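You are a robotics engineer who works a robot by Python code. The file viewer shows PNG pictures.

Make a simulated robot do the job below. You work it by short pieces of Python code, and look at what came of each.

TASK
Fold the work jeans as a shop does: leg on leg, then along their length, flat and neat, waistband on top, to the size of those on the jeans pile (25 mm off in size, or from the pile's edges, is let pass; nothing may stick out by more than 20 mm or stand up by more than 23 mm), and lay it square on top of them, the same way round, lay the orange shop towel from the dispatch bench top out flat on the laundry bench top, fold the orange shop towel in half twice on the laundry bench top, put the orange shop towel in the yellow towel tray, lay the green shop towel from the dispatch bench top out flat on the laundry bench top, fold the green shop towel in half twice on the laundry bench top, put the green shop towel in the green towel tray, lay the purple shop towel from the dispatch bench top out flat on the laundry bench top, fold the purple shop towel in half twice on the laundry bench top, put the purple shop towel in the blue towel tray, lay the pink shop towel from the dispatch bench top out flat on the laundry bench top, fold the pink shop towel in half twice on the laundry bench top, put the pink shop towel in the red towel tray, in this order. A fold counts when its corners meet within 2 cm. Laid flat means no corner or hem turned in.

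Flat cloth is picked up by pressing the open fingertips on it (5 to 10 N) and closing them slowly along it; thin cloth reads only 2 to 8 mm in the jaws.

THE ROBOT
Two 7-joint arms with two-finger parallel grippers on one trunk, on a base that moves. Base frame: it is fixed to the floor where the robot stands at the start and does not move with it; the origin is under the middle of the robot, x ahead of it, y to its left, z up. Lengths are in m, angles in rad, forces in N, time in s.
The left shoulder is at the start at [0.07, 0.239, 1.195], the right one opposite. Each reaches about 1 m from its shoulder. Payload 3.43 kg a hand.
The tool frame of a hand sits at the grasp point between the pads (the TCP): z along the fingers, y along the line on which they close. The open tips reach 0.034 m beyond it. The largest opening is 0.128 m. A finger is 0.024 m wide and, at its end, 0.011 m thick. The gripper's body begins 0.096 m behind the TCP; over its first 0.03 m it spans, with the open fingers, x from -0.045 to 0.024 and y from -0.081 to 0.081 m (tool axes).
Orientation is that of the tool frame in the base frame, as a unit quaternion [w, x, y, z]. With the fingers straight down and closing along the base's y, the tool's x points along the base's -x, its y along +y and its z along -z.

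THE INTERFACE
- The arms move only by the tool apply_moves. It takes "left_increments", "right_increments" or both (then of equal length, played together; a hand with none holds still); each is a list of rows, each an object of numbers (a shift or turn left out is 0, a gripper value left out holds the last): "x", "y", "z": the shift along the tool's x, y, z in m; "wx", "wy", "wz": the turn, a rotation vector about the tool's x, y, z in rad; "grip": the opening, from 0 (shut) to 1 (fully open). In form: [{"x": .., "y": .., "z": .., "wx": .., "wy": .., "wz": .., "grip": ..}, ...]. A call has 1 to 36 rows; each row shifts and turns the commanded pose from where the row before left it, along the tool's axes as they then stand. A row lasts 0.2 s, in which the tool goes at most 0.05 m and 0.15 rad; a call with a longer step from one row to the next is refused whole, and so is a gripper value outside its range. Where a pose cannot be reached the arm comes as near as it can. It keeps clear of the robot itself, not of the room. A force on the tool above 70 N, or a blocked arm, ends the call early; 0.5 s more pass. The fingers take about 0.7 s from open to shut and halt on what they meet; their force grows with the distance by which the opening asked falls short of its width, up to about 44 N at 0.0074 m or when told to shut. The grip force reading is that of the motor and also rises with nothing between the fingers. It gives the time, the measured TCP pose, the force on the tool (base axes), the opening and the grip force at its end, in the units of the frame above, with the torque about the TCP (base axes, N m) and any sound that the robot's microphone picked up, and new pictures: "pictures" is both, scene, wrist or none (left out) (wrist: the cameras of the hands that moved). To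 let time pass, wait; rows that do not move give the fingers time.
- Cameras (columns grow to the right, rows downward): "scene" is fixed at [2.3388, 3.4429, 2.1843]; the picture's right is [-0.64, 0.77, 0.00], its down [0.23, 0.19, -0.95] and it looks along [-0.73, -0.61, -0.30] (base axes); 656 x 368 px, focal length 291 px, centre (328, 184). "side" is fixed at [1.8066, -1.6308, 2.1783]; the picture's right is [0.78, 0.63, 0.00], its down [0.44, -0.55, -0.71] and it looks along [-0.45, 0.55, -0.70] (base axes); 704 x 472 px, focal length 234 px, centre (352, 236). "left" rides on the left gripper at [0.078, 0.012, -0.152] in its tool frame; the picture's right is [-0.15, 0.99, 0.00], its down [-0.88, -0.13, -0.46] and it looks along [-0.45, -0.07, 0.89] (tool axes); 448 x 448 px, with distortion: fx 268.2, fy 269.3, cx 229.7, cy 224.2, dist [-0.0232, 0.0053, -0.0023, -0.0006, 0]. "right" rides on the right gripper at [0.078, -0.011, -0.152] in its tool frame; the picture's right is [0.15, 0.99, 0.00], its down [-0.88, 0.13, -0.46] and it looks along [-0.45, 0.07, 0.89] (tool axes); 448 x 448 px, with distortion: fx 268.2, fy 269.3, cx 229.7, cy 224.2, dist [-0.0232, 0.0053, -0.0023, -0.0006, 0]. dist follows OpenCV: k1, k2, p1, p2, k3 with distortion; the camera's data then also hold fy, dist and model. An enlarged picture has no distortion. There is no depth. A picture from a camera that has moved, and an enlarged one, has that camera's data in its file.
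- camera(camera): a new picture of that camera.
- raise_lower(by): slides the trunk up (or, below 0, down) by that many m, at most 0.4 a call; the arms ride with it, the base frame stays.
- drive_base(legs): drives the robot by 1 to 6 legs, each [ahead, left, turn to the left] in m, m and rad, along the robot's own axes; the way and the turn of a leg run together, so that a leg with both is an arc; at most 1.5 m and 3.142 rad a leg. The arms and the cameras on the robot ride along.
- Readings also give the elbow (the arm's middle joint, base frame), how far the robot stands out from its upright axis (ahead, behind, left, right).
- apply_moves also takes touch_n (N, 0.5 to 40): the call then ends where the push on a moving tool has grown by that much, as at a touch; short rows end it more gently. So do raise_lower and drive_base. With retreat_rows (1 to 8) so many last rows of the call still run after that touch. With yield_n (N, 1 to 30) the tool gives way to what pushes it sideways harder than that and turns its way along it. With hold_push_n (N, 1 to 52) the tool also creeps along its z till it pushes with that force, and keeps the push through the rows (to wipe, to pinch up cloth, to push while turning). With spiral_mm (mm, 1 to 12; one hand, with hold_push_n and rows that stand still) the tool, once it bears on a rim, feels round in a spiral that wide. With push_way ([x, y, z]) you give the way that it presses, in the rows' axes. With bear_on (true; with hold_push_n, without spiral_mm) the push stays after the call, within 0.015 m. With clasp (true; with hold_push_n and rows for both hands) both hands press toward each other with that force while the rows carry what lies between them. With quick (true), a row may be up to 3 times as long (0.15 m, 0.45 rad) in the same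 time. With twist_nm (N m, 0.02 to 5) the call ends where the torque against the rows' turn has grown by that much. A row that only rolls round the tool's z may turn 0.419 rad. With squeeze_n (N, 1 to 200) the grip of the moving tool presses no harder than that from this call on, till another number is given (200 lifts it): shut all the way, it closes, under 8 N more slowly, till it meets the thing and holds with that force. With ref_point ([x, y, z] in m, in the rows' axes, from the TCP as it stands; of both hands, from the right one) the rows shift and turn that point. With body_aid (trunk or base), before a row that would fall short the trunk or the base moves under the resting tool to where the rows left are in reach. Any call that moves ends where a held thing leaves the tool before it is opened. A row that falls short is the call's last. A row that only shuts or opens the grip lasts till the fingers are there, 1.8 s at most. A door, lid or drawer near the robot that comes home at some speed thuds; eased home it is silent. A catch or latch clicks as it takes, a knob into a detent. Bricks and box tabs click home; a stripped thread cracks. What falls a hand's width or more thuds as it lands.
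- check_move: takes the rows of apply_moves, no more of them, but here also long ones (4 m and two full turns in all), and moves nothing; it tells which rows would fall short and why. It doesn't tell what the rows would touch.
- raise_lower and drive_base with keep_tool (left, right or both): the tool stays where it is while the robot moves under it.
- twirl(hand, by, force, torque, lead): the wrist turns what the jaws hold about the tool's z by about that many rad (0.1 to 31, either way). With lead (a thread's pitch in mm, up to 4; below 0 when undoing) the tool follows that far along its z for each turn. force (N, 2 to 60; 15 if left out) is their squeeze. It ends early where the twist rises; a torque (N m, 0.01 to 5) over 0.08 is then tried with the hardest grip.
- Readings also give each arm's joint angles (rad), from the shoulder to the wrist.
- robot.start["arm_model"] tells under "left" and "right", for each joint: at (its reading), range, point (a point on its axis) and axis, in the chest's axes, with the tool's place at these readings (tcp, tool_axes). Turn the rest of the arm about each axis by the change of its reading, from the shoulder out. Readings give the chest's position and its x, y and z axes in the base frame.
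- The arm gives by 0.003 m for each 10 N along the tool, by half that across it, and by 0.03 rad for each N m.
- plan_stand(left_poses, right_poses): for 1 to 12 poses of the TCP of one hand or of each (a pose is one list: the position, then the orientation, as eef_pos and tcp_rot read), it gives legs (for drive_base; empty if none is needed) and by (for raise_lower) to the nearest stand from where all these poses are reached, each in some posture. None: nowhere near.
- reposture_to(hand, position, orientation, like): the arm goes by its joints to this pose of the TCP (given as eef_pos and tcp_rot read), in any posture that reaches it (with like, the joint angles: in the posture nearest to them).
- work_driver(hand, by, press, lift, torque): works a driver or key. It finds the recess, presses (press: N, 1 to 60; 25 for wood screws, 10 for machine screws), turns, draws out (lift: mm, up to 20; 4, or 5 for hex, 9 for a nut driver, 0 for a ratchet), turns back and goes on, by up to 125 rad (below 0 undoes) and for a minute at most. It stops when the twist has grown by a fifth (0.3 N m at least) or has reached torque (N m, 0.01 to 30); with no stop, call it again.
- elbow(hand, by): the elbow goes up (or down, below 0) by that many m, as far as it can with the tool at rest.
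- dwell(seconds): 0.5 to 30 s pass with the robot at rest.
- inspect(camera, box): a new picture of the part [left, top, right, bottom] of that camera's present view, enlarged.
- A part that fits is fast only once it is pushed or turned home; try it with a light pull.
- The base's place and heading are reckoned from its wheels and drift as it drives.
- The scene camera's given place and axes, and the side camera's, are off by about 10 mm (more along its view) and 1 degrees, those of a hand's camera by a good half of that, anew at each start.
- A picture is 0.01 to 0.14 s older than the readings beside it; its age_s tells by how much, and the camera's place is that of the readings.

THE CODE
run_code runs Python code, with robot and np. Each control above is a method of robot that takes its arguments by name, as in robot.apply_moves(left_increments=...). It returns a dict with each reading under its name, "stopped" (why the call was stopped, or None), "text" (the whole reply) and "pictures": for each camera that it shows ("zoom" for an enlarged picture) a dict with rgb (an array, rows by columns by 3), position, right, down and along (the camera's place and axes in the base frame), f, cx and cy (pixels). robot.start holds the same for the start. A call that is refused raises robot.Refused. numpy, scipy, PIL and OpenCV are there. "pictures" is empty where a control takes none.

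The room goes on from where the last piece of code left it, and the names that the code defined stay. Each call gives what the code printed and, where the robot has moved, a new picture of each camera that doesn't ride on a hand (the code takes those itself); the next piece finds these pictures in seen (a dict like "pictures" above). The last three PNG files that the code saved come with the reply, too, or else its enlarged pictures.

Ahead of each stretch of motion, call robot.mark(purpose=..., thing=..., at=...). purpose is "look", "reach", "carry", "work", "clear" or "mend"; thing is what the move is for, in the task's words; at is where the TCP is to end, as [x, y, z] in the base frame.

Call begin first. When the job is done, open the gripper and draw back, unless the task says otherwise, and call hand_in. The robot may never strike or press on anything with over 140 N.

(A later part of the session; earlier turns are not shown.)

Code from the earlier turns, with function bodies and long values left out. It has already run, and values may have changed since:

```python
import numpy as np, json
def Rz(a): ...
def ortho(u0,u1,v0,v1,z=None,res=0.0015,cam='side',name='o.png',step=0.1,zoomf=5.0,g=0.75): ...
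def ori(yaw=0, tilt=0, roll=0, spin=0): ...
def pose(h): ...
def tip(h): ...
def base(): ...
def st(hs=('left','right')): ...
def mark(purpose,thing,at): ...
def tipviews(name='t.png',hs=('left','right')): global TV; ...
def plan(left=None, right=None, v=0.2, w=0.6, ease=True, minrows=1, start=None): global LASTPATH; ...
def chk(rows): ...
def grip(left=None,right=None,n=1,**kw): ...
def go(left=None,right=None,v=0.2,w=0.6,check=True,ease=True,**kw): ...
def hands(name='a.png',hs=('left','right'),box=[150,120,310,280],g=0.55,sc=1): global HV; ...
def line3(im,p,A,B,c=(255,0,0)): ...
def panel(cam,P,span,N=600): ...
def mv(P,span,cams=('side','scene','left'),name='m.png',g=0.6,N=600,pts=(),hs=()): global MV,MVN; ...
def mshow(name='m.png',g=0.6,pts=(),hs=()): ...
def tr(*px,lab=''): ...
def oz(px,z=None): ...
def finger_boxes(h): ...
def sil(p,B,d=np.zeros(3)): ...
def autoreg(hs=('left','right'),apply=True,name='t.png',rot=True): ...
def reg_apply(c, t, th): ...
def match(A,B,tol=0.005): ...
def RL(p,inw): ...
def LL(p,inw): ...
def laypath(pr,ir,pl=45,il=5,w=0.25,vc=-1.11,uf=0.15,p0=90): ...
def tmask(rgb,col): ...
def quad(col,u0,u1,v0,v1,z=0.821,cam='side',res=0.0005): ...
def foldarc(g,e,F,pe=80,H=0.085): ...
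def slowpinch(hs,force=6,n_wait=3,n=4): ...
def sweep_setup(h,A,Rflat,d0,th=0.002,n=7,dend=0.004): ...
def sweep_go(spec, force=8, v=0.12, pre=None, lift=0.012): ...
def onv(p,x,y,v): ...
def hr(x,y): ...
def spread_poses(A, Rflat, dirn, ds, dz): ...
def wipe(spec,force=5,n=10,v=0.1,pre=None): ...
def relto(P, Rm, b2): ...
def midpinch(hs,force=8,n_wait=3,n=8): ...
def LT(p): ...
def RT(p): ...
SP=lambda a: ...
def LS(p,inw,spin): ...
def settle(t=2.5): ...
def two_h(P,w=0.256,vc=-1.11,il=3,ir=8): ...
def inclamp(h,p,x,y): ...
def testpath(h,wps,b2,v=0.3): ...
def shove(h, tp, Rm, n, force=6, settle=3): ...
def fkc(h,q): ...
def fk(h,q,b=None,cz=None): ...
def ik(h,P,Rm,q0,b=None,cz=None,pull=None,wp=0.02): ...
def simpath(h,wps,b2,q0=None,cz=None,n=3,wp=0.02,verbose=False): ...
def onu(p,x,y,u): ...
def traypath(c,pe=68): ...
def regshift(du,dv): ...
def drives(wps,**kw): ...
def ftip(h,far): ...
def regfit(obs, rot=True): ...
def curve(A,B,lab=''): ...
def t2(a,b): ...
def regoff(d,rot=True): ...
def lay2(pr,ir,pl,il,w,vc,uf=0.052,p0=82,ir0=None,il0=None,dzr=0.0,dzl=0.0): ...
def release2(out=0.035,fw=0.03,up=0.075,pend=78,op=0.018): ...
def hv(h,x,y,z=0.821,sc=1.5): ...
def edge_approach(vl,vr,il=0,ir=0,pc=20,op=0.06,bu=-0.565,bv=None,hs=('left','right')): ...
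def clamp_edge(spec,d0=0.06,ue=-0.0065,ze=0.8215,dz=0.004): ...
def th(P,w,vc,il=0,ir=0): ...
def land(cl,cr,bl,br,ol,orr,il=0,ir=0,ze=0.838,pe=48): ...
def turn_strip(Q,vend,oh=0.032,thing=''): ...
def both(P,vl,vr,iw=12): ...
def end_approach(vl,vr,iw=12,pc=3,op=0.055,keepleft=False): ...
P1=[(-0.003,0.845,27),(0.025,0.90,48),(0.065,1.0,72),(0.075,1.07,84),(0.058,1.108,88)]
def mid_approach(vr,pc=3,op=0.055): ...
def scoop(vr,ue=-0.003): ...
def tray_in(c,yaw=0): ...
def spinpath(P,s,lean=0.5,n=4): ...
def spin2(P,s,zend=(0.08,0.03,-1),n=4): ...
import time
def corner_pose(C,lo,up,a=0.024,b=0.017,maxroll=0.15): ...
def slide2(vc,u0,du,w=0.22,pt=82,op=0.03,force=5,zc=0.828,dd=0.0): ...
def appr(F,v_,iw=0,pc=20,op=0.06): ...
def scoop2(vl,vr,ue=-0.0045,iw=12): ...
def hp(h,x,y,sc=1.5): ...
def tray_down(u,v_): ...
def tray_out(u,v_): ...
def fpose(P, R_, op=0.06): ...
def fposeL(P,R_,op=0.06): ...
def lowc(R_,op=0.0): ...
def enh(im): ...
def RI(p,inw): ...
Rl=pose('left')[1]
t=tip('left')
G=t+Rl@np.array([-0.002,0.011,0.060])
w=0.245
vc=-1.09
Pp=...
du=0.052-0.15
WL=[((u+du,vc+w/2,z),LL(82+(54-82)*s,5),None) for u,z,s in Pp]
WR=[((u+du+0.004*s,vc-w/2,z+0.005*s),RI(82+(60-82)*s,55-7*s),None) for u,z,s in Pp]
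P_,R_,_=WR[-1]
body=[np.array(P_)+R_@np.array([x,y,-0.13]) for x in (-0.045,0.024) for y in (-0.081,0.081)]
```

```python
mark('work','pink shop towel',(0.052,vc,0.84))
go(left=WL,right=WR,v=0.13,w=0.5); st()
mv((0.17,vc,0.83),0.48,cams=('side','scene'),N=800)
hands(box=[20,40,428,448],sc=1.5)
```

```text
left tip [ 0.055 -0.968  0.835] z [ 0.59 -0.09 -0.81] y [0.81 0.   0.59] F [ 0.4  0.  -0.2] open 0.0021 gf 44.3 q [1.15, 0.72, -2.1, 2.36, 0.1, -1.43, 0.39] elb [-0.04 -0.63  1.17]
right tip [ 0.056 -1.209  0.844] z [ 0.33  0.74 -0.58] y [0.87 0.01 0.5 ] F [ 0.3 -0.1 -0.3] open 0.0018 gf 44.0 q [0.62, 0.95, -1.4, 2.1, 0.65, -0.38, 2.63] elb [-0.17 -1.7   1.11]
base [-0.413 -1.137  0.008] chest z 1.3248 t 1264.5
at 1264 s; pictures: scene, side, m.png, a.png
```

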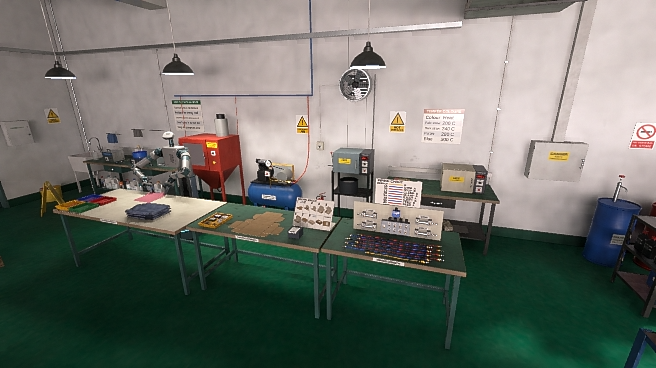

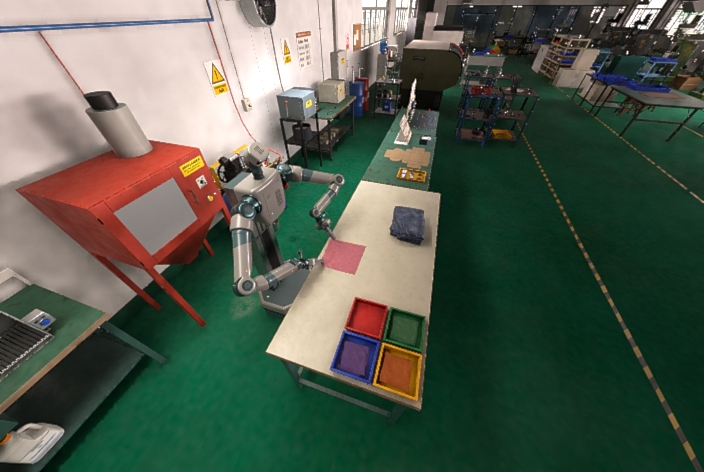

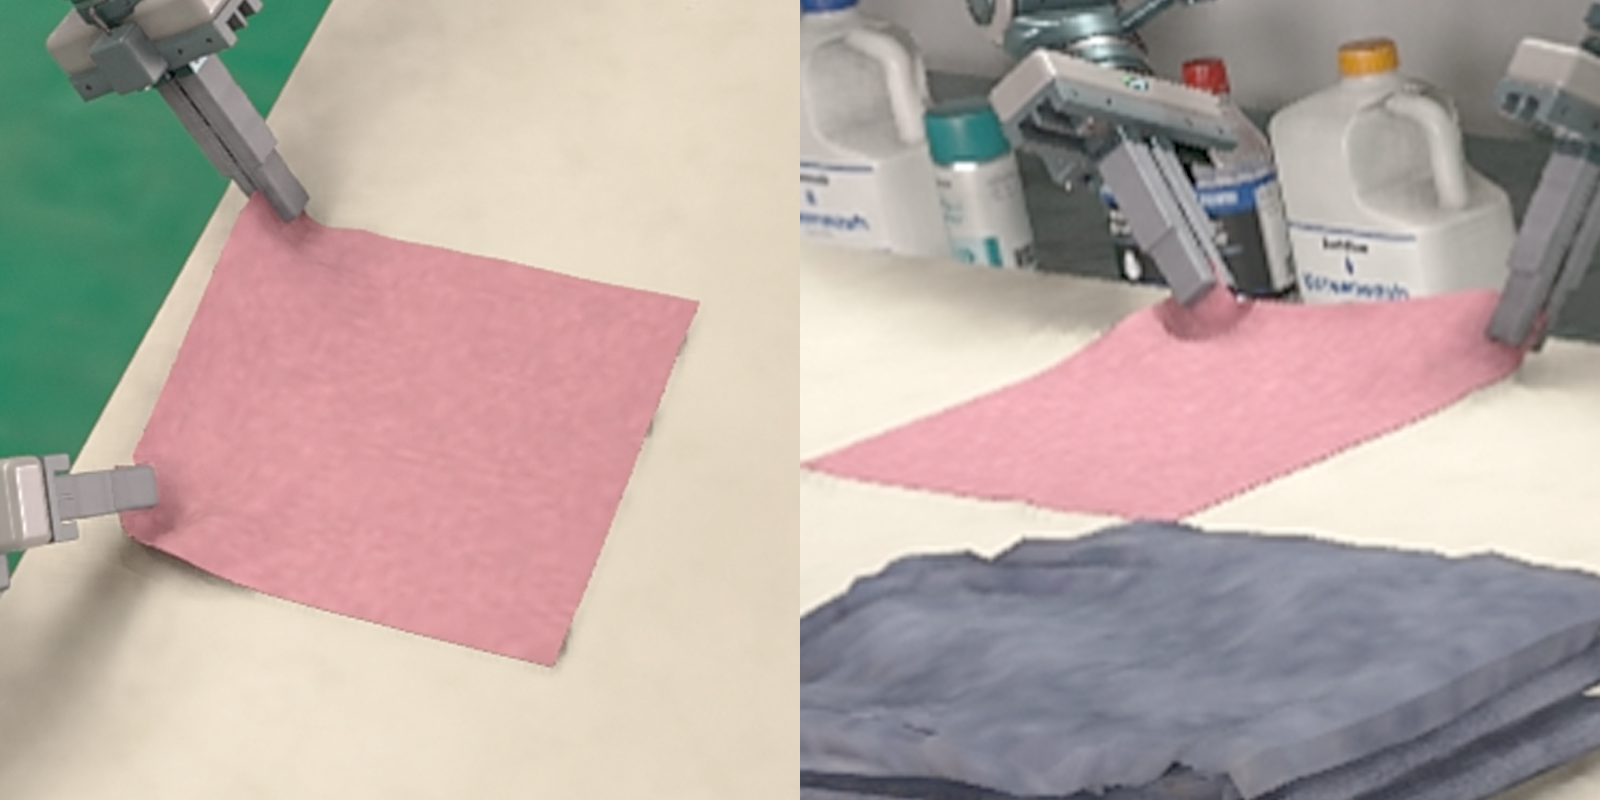

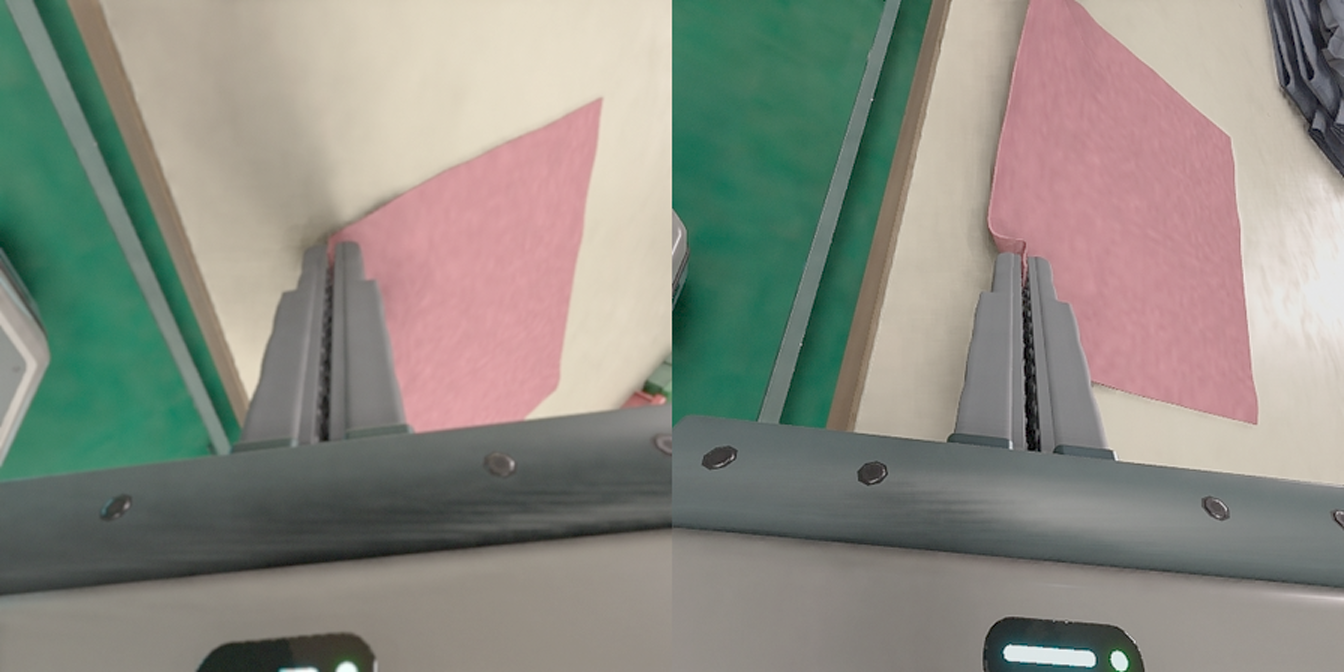

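```python
mark('clear','pink shop towel',(0.085,vc,0.91))
t=tip('right'); Rr=pose('right')[1]; tl=tip('left'); Rl=pose('left')[1]; op=0.018
WR=[(t+[0,0,0.005],Rr,op),(t+[-0.008,-0.026,0.02],Rr,op),(t+[-0.006,-0.042,0.045],RI(66,40),op),((0.075,-1.245,0.91),RI(82,14),0.03),
    ((0.085,-1.235,0.915),ori(-30,4),0.03),((0.088,-1.228,0.912),ori(30,4),0.03),((0.09,-1.22,0.905),RL(82,0),0.03)]
WL=[(tl+[0,0,0.005],Rl,op),(tl+[-0.004,0.021,0.012],Rl,op),(tl+[-0.002,0.035,0.035],LL(60,3),op),(tl+[0.03,0.018,0.075],LL(78,0),0.03)]
o,q=simpath('right',[(a,b_) for a,b_,_ in WR],base(),n=5); print(o,np.round(q,2))
go(left=WL,right=WR,v=0.08,w=0.65); st()
ortho(-0.05,0.4,-1.32,-0.87,res=0.0006,step=0.05)
mv((0.17,vc,0.83),0.48,cams=('side','scene'),N=800)
```

```text
[0.41, 0.38, 0.27, 0.19, 0.3, 0.45, 0.43] [ 1.37  0.5  -1.79  2.08  1.12 -1.4   0.08]
left tip [ 0.084 -0.951  0.913] z [ 0.21 -0.01 -0.98] y [0.98 0.   0.21] F [-0.8 -0.3  0.2] open 0.0297 gf 0.1 q [1.52, 0.72, -1.99, 2.25, 1.02, -1.25, 0.08] elb [-0.   -0.63  1.3 ]
right tip [ 0.09  -1.221  0.903] z [ 0.14 -0.   -0.99] y [-0.99 -0.   -0.14] F [-0.6  0.6 -0.7] open 0.0299 gf 0.1 q [1.47, 0.48, -1.9, 2.1, 1.14, -1.32, 0.15] elb [ 0.05 -1.54  1.27]
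base [-0.413 -1.137  0.008] chest z 1.3239 t 1271.6
at 1272 s; pictures: scene, side, o.png, m.png
```

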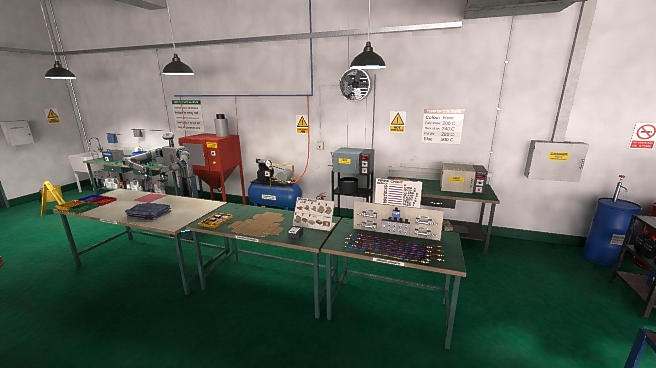

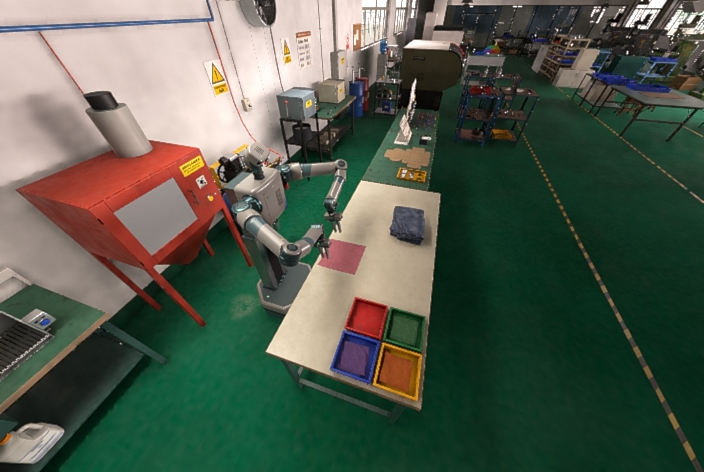

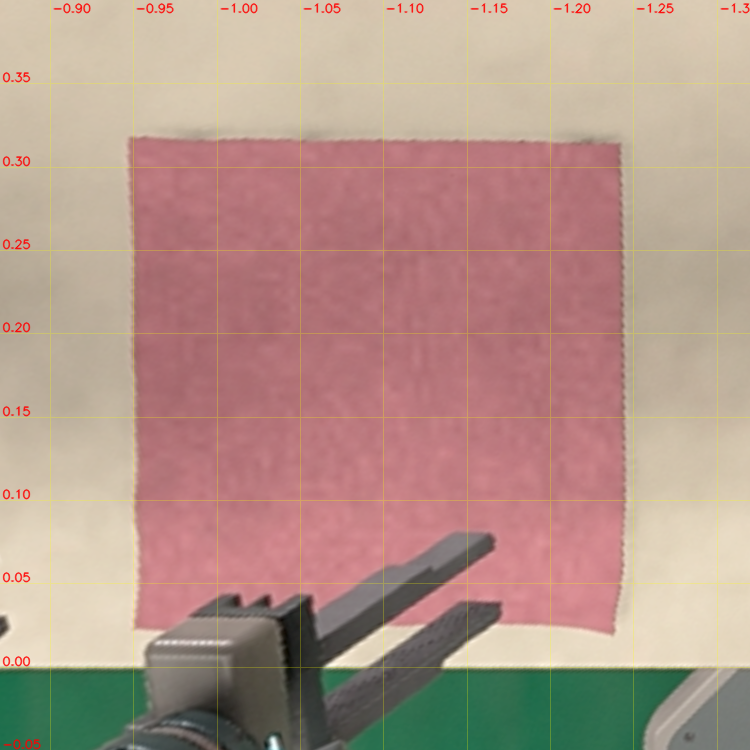

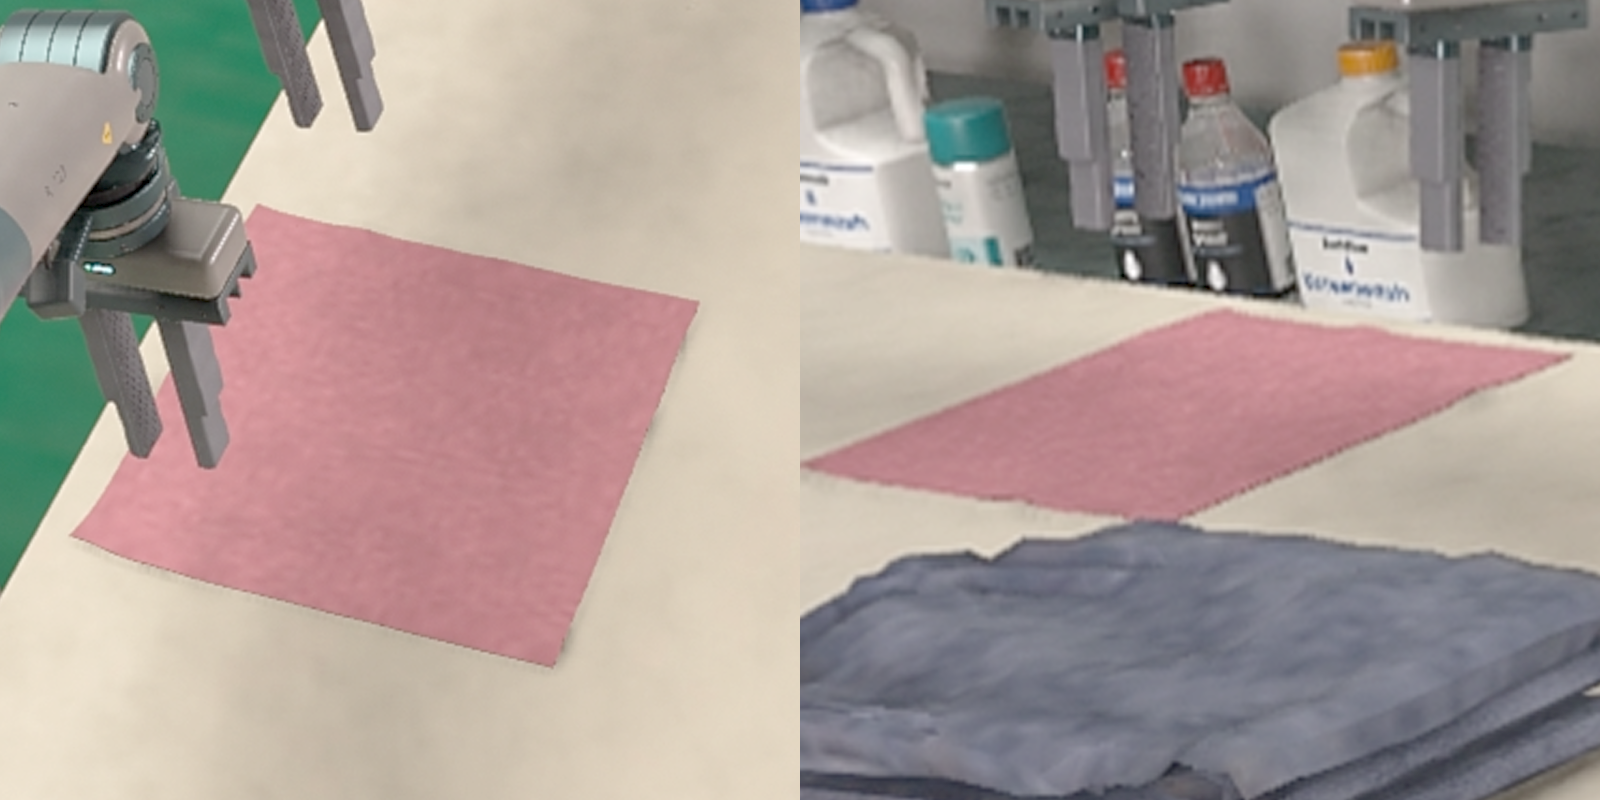

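```python
print(quad('pink',-0.05,0.4,-1.32,-0.87))
vc=-1.097
mark('work','pink shop towel',(0.051,vc,0.822))
slide2(vc,0.10,-0.049,dd=0.0)
print(quad('pink',-0.06,0.4,-1.32,-0.87))
ortho(-0.08,0.37,-1.32,-0.87,res=0.0006,step=0.05)
hands(box=[20,40,428,448],sc=1.5)
```

```text
{'FL': array([ 0.31633333, -0.95133333]), 'FR': array([ 0.31325   , -1.24166667]), 'NR': array([ 0.022  , -1.23825]), 'NL': array([ 0.02516667, -0.95458333])}
left tip [ 0.053 -0.986  0.826] z [ 0.14  0.   -0.99] y [ 0.99 -0.    0.14] F [ 3.5 -0.1 13.4] open 0.0291 gf 0.0 q [1.35, 0.6, -2.02, 2.14, 0.92, -1.23, 0.15] elb [ 0.01 -0.68  1.23]
right tip [ 0.052 -1.207  0.826] z [ 0.15  0.01 -0.99] y [-0.99 -0.   -0.15] F [ 3.8  1.  13.8] open 0.0293 gf 0.1 q [1.3, 0.44, -1.96, 2.08, 0.94, -1.3, 0.24] elb [ 0.05 -1.53  1.21]
base [-0.413 -1.137  0.008] chest z 1.3256 t 1275.8
{'FL': array([ 0.2695    , -0.94883333]), 'FR': array([ 0.26966667, -1.241     ]), 'NR': array([-0.01733333, -1.24225   ]), 'NL': array([-0.019 , -0.9565])}
at 1276 s; pictures: scene, side, o.png, a.png
```

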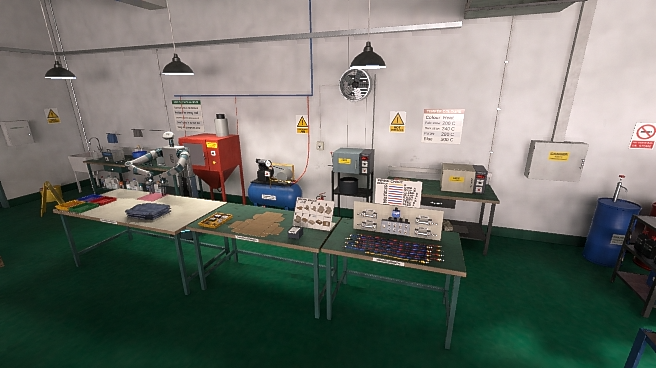

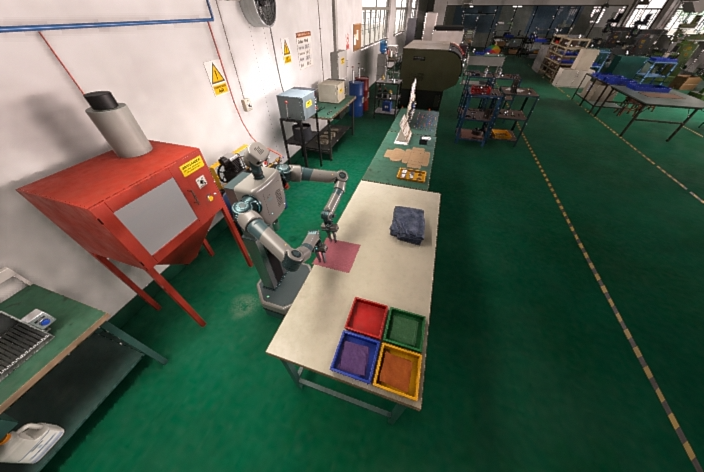

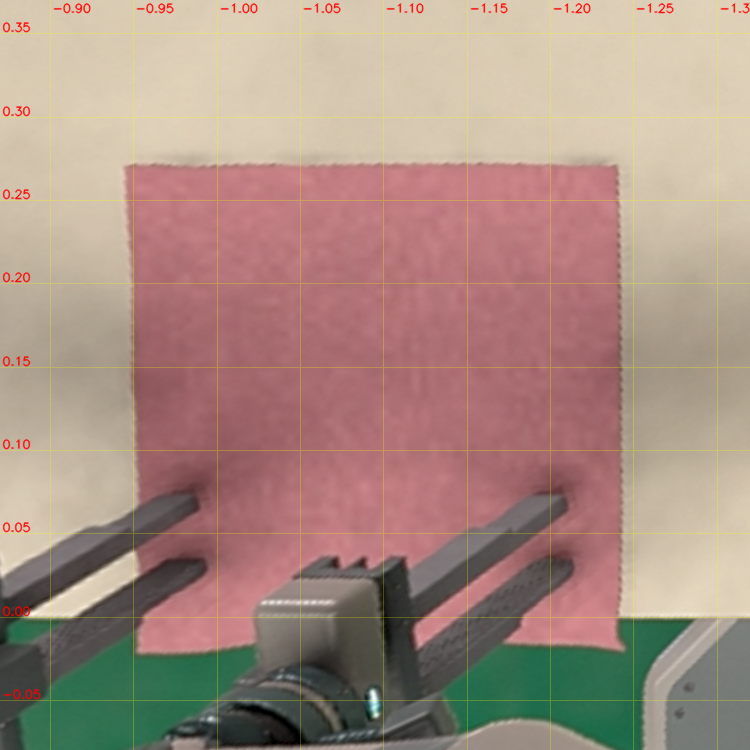

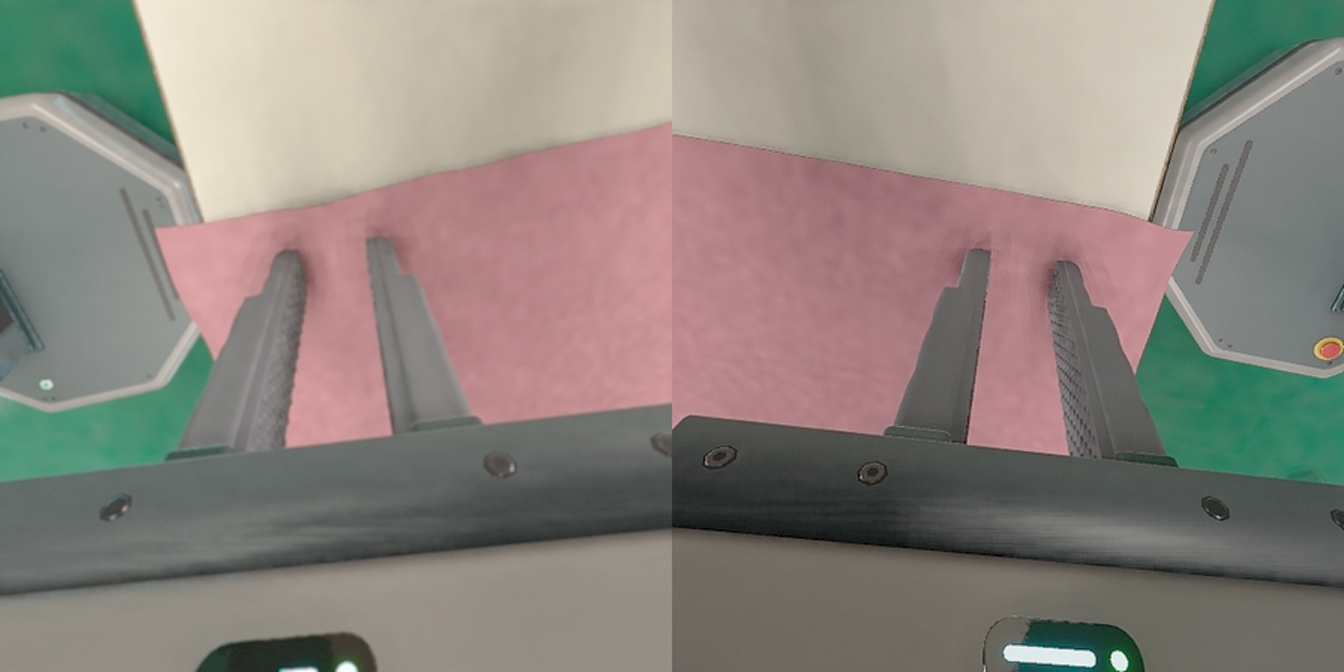

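```python
vl,vr=-0.968,-1.226
mark('reach','pink shop towel',(-0.006,vc,0.824))
edge_approach(vl,vr,bv=-1.09)
hands(box=[110,110,350,350],sc=1.5)
tipviews()
ortho(-0.08,0.37,-1.32,-0.87,res=0.0006,step=0.05)
```

```text
left tip [-0.011 -0.968  0.821] z [ 0.94  0.   -0.34] y [ 0.34 -0.    0.94] F [-0.3 -0.2 -0.4] open 0.0603 gf 0.1 q [0.87, 0.5, -2.07, 1.98, -0.56, -1.7, 0.44] elb [-0.2  -0.67  1.06]
right tip [-0.012 -1.227  0.823] z [ 0.94 -0.   -0.34] y [-0.34  0.01 -0.94] F [ 0.2 -0.4 -0.2] open 0.0604 gf 0.0 q [0.88, 0.53, -2.09, 2.0, -0.56, -1.69, 0.46] elb [-0.2  -1.52  1.06]
base [-0.556 -1.091 -0.002] chest z 1.3253 t 1283.6
at 1284 s; pictures: scene, side, a.png, t.png, o.png
```

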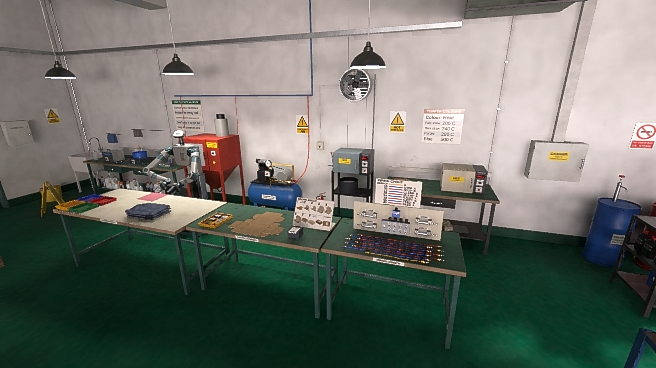

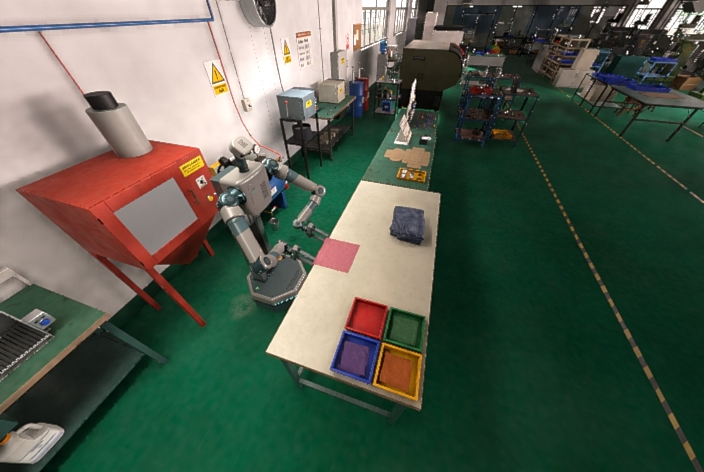

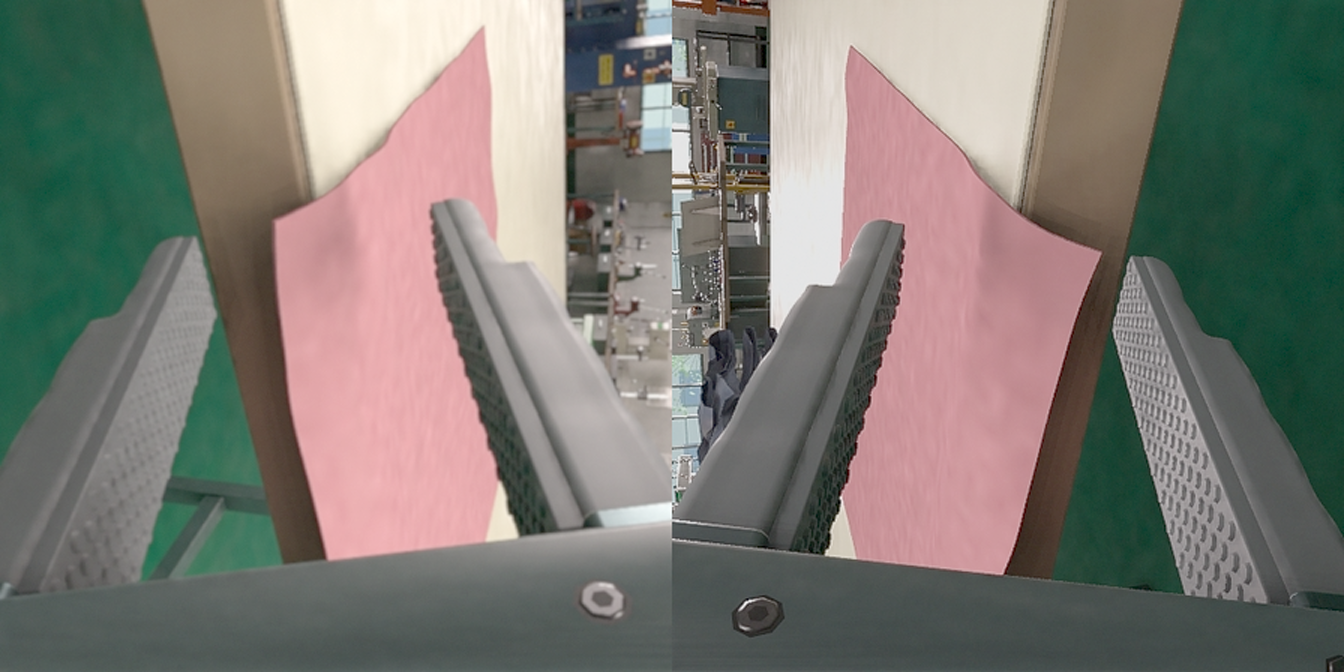

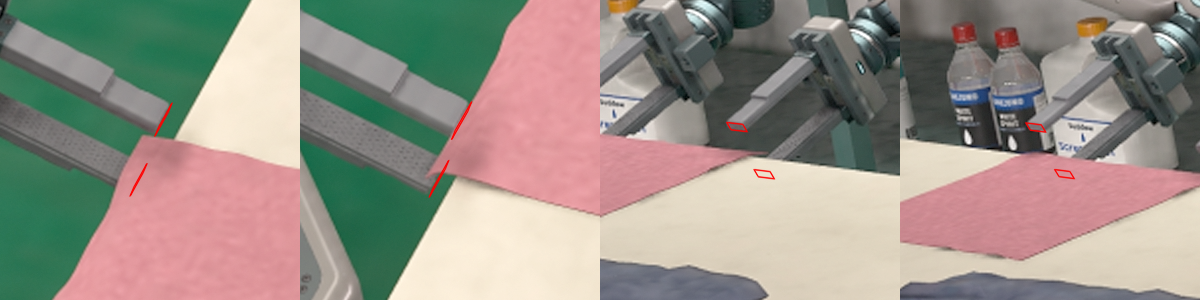

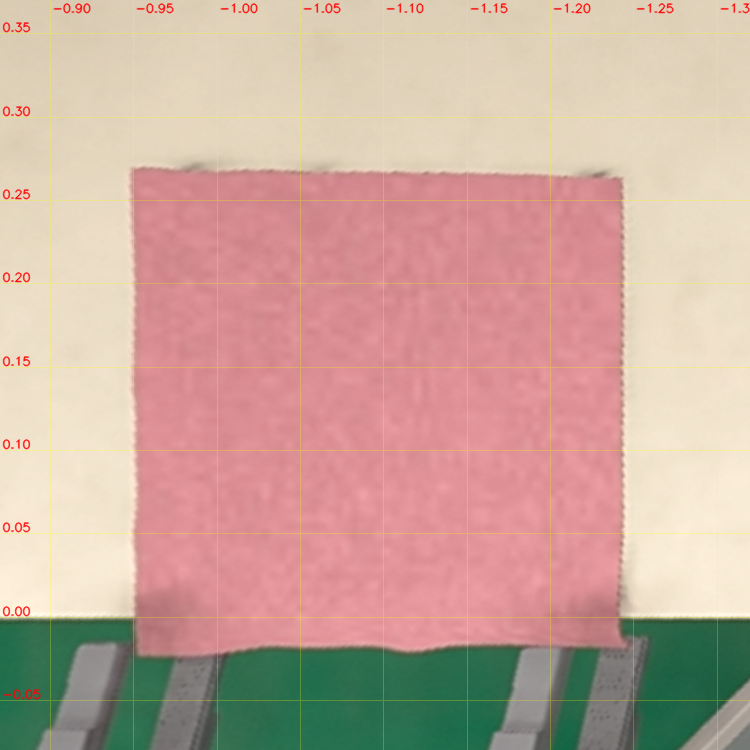

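```python
Q0=quad('pink',-0.06,0.4,-1.32,-0.87); print(Q0)
clamp_edge({'left':(vl,LL(20,0)),'right':(vr,RL(20,0))},ue=-0.0055,ze=0.824); st()
hands(box=[150,120,310,280],sc=1.5)
print(quad('pink',-0.06,0.4,-1.32,-0.87))
```

```text
{'FL': array([ 0.26766667, -0.9525    ]), 'FR': array([ 0.26225, -1.24325]), 'NR': array([-0.01725, -1.24925]), 'NL': array([-0.01991667, -0.95608333])}
left tip [-0.006 -0.968  0.824] z [ 0.94 -0.01 -0.34] y [0.34 0.   0.94] F [-0.1 -0.4  1.6] open 0.002 gf 43.9 q [0.87, 0.5, -2.06, 1.98, -0.55, -1.67, 0.44] elb [-0.2  -0.67  1.07]
right tip [-0.005 -1.225  0.823] z [ 0.94  0.   -0.33] y [-0.33 -0.   -0.94] F [0.4 0.2 4.8] open 0.0018 gf 44.5 q [0.88, 0.53, -2.08, 1.99, -0.57, -1.67, 0.45] elb [-0.2  -1.52  1.07]
base [-0.556 -1.091 -0.002] chest z 1.3253 t 1285.9
{'FL': array([ 0.26766667, -0.9525    ]), 'FR': array([ 0.26266667, -1.243     ]), 'NR': array([-0.03516667, -1.231     ]), 'NL': array([-0.02891667, -0.96808333])}
at 1286 s; pictures: scene, side, a.png
```

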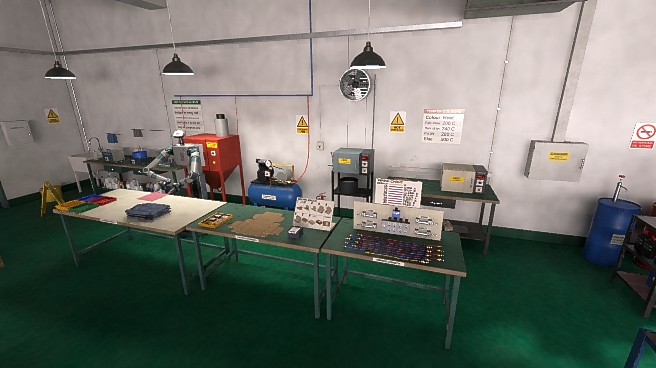

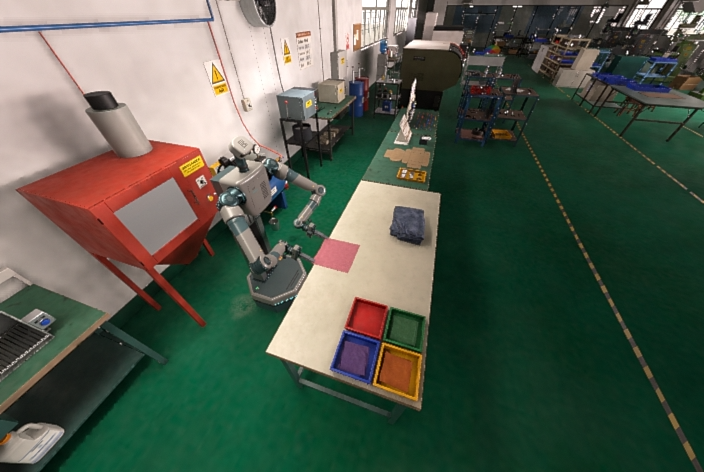

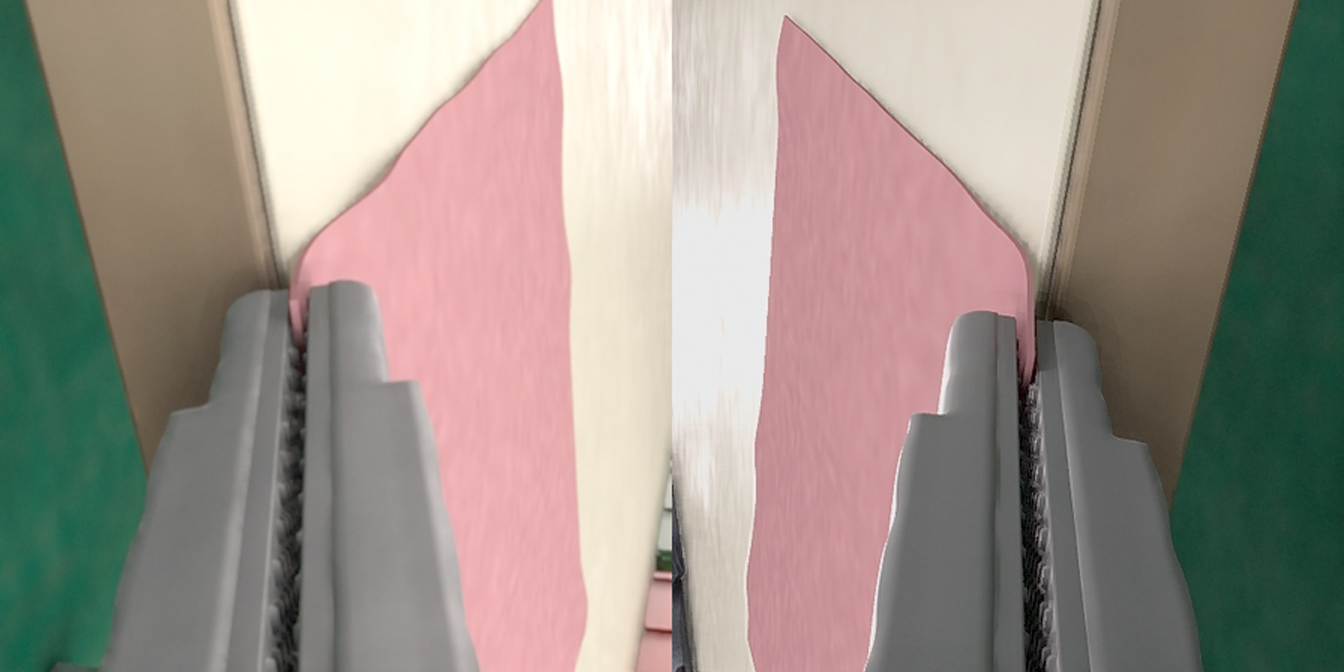

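```python
w=vl-vr; vc=(vl+vr)/2
mark('work','pink shop towel',(0.075,vc,0.838))
go(**th(P1,w,vc,0,0),v=0.13,w=0.55); time.sleep(1.5); st()
mv((0.06,vc,0.96),0.42,cams=('side','scene'),N=800)
```

```text
left tip [ 0.056 -0.968  1.109] z [ 0.04  0.   -1.  ] y [1.   0.   0.04] F [-0.4 -0.1  0.2] open 0.002 gf 44.2 q [1.61, 0.52, -1.47, 1.76, 1.58, -1.67, -0.34] elb [-0.1  -0.66  1.34]
right tip [ 0.055 -1.224  1.106] z [ 0.03  0.   -1.  ] y [-1.   -0.01 -0.03] F [ 0.7  0.2 -0.1] open 0.0018 gf 43.9 q [1.66, 0.56, -1.54, 1.76, 1.62, -1.62, -0.37] elb [-0.11 -1.53  1.36]
base [-0.556 -1.091 -0.002] chest z 1.323 t 1289.8
at 1291 s; pictures: scene, side, m.png
```

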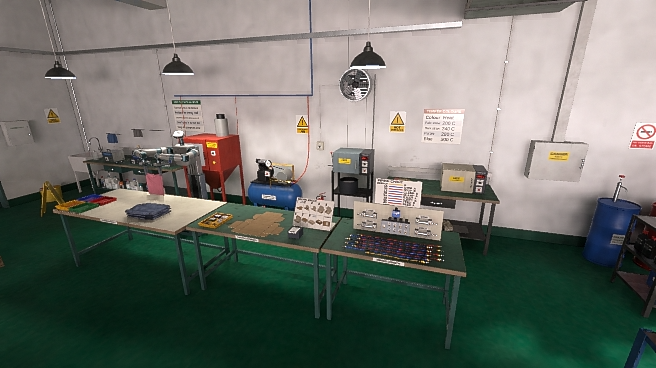

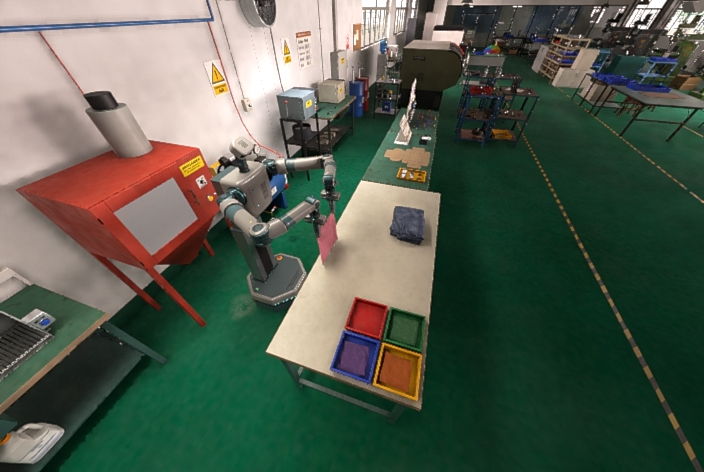

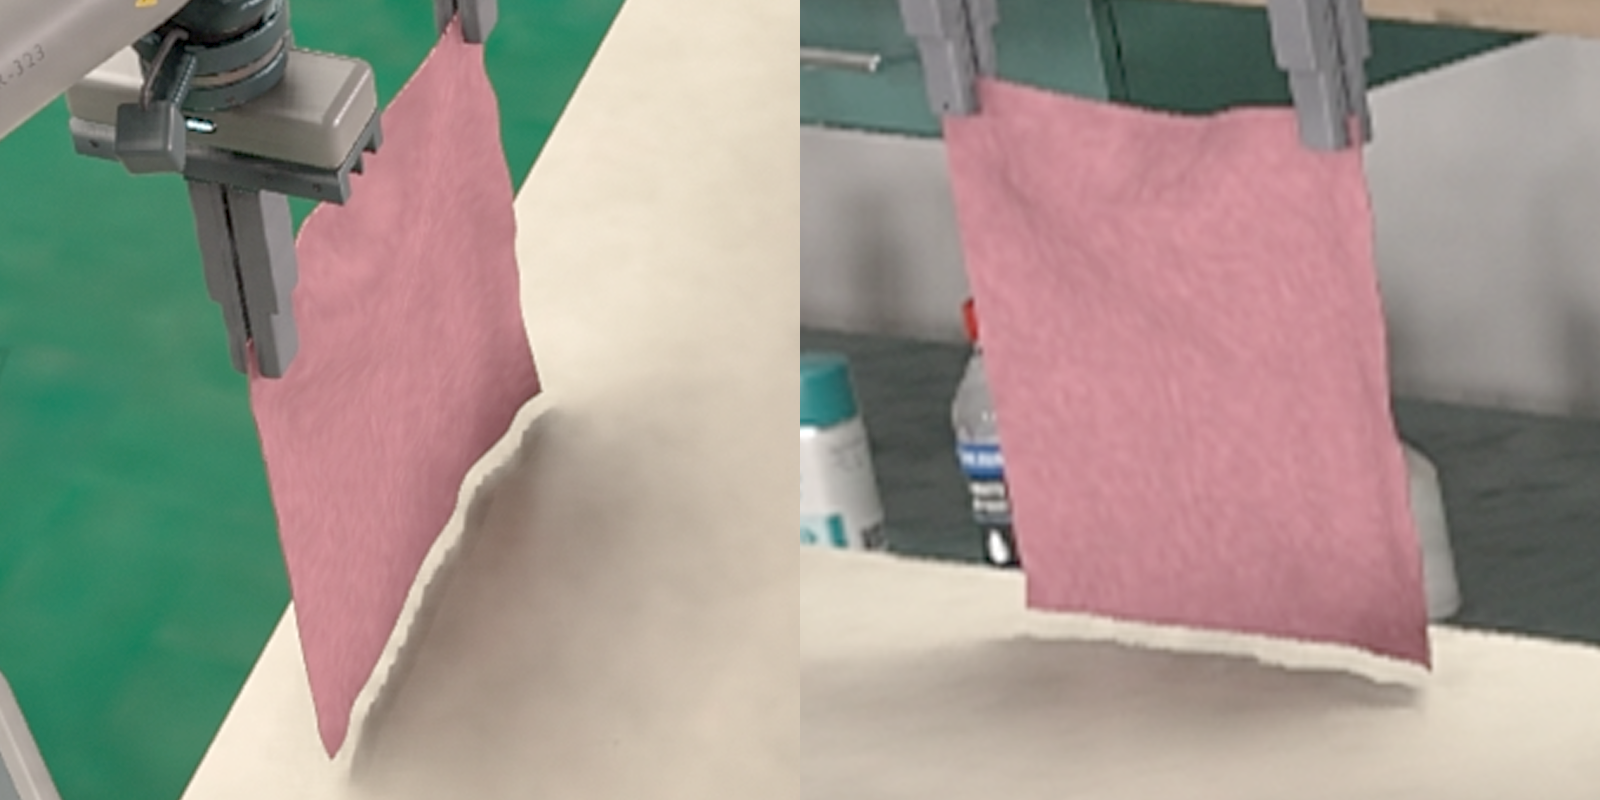

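```python
tr((333,760),(1028,605),lab='right'); tr((541,391),(1432,673),lab='left')
hm=curve([(352,705),(385,640),(420,565),(455,508),(470,468),(505,425)],[(1028,605),(1100,614),(1200,627),(1290,636),(1360,645),(1400,657),(1432,673)])
hands(box=[20,40,428,448],sc=1.5)
```

```text
right [ 0.07  -1.239  0.833] [0.0005, 0.0005]
left [ 0.079 -0.949  0.831] [0.001, 0.001]
 (352, 705) [1091.  613.] [ 0.064 -1.201  0.831] 0.0001
 (385, 640) [1160.  622.] [ 0.064 -1.153  0.831] 0.0
 (420, 565) [1245.  631.] [ 0.062 -1.097  0.831] 0.0
 (455, 508) [1303.  638.] [ 0.065 -1.052  0.833] 0.0001
 (470, 468) [1357.  645.] [ 0.061 -1.019  0.832] 0.0001
 (505, 425) [1410.  662.] [ 0.067 -0.979  0.828] 0.0001
at 1291 s; pictures: a.png
```

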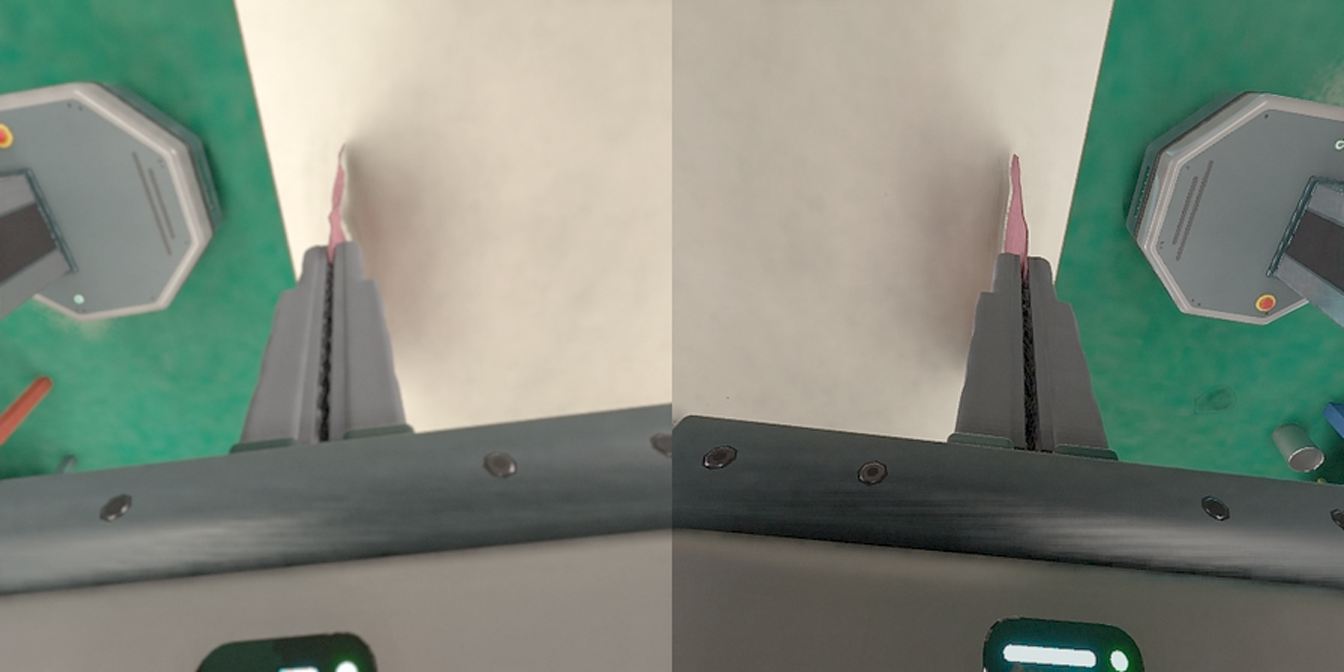

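```python
P2p=[(0.086,1.092,90),(0.112,1.062,90),(0.163,1.005,89),(0.238,0.945,85)]
go(**th(P2p,w,vc,0,0),v=0.12,w=0.55); st()
mv((0.14,vc,0.87),0.42,cams=('side','scene'),N=800)
hands(box=[20,40,428,448],sc=1.5)
```

```text
left tip [ 0.239 -0.968  0.947] z [ 0.08  0.   -1.  ] y [ 1.   -0.    0.08] F [-0.5 -0.4  0.6] open 0.002 gf 44.3 q [1.41, 0.23, -1.54, 0.92, 1.39, -1.4, -0.88] elb [-0.07 -0.78  1.26]
right tip [ 0.241 -1.228  0.946] z [ 0.09 -0.   -1.  ] y [-1.   -0.   -0.09] F [ 0.7 -1.2 -0.1] open 0.0018 gf 43.7 q [1.44, 0.27, -1.61, 0.94, 1.44, -1.37, -0.88] elb [-0.07 -1.41  1.27]
base [-0.556 -1.091 -0.002] chest z 1.3226 t 1294.3
at 1294 s; pictures: scene, side, m.png, a.png
```

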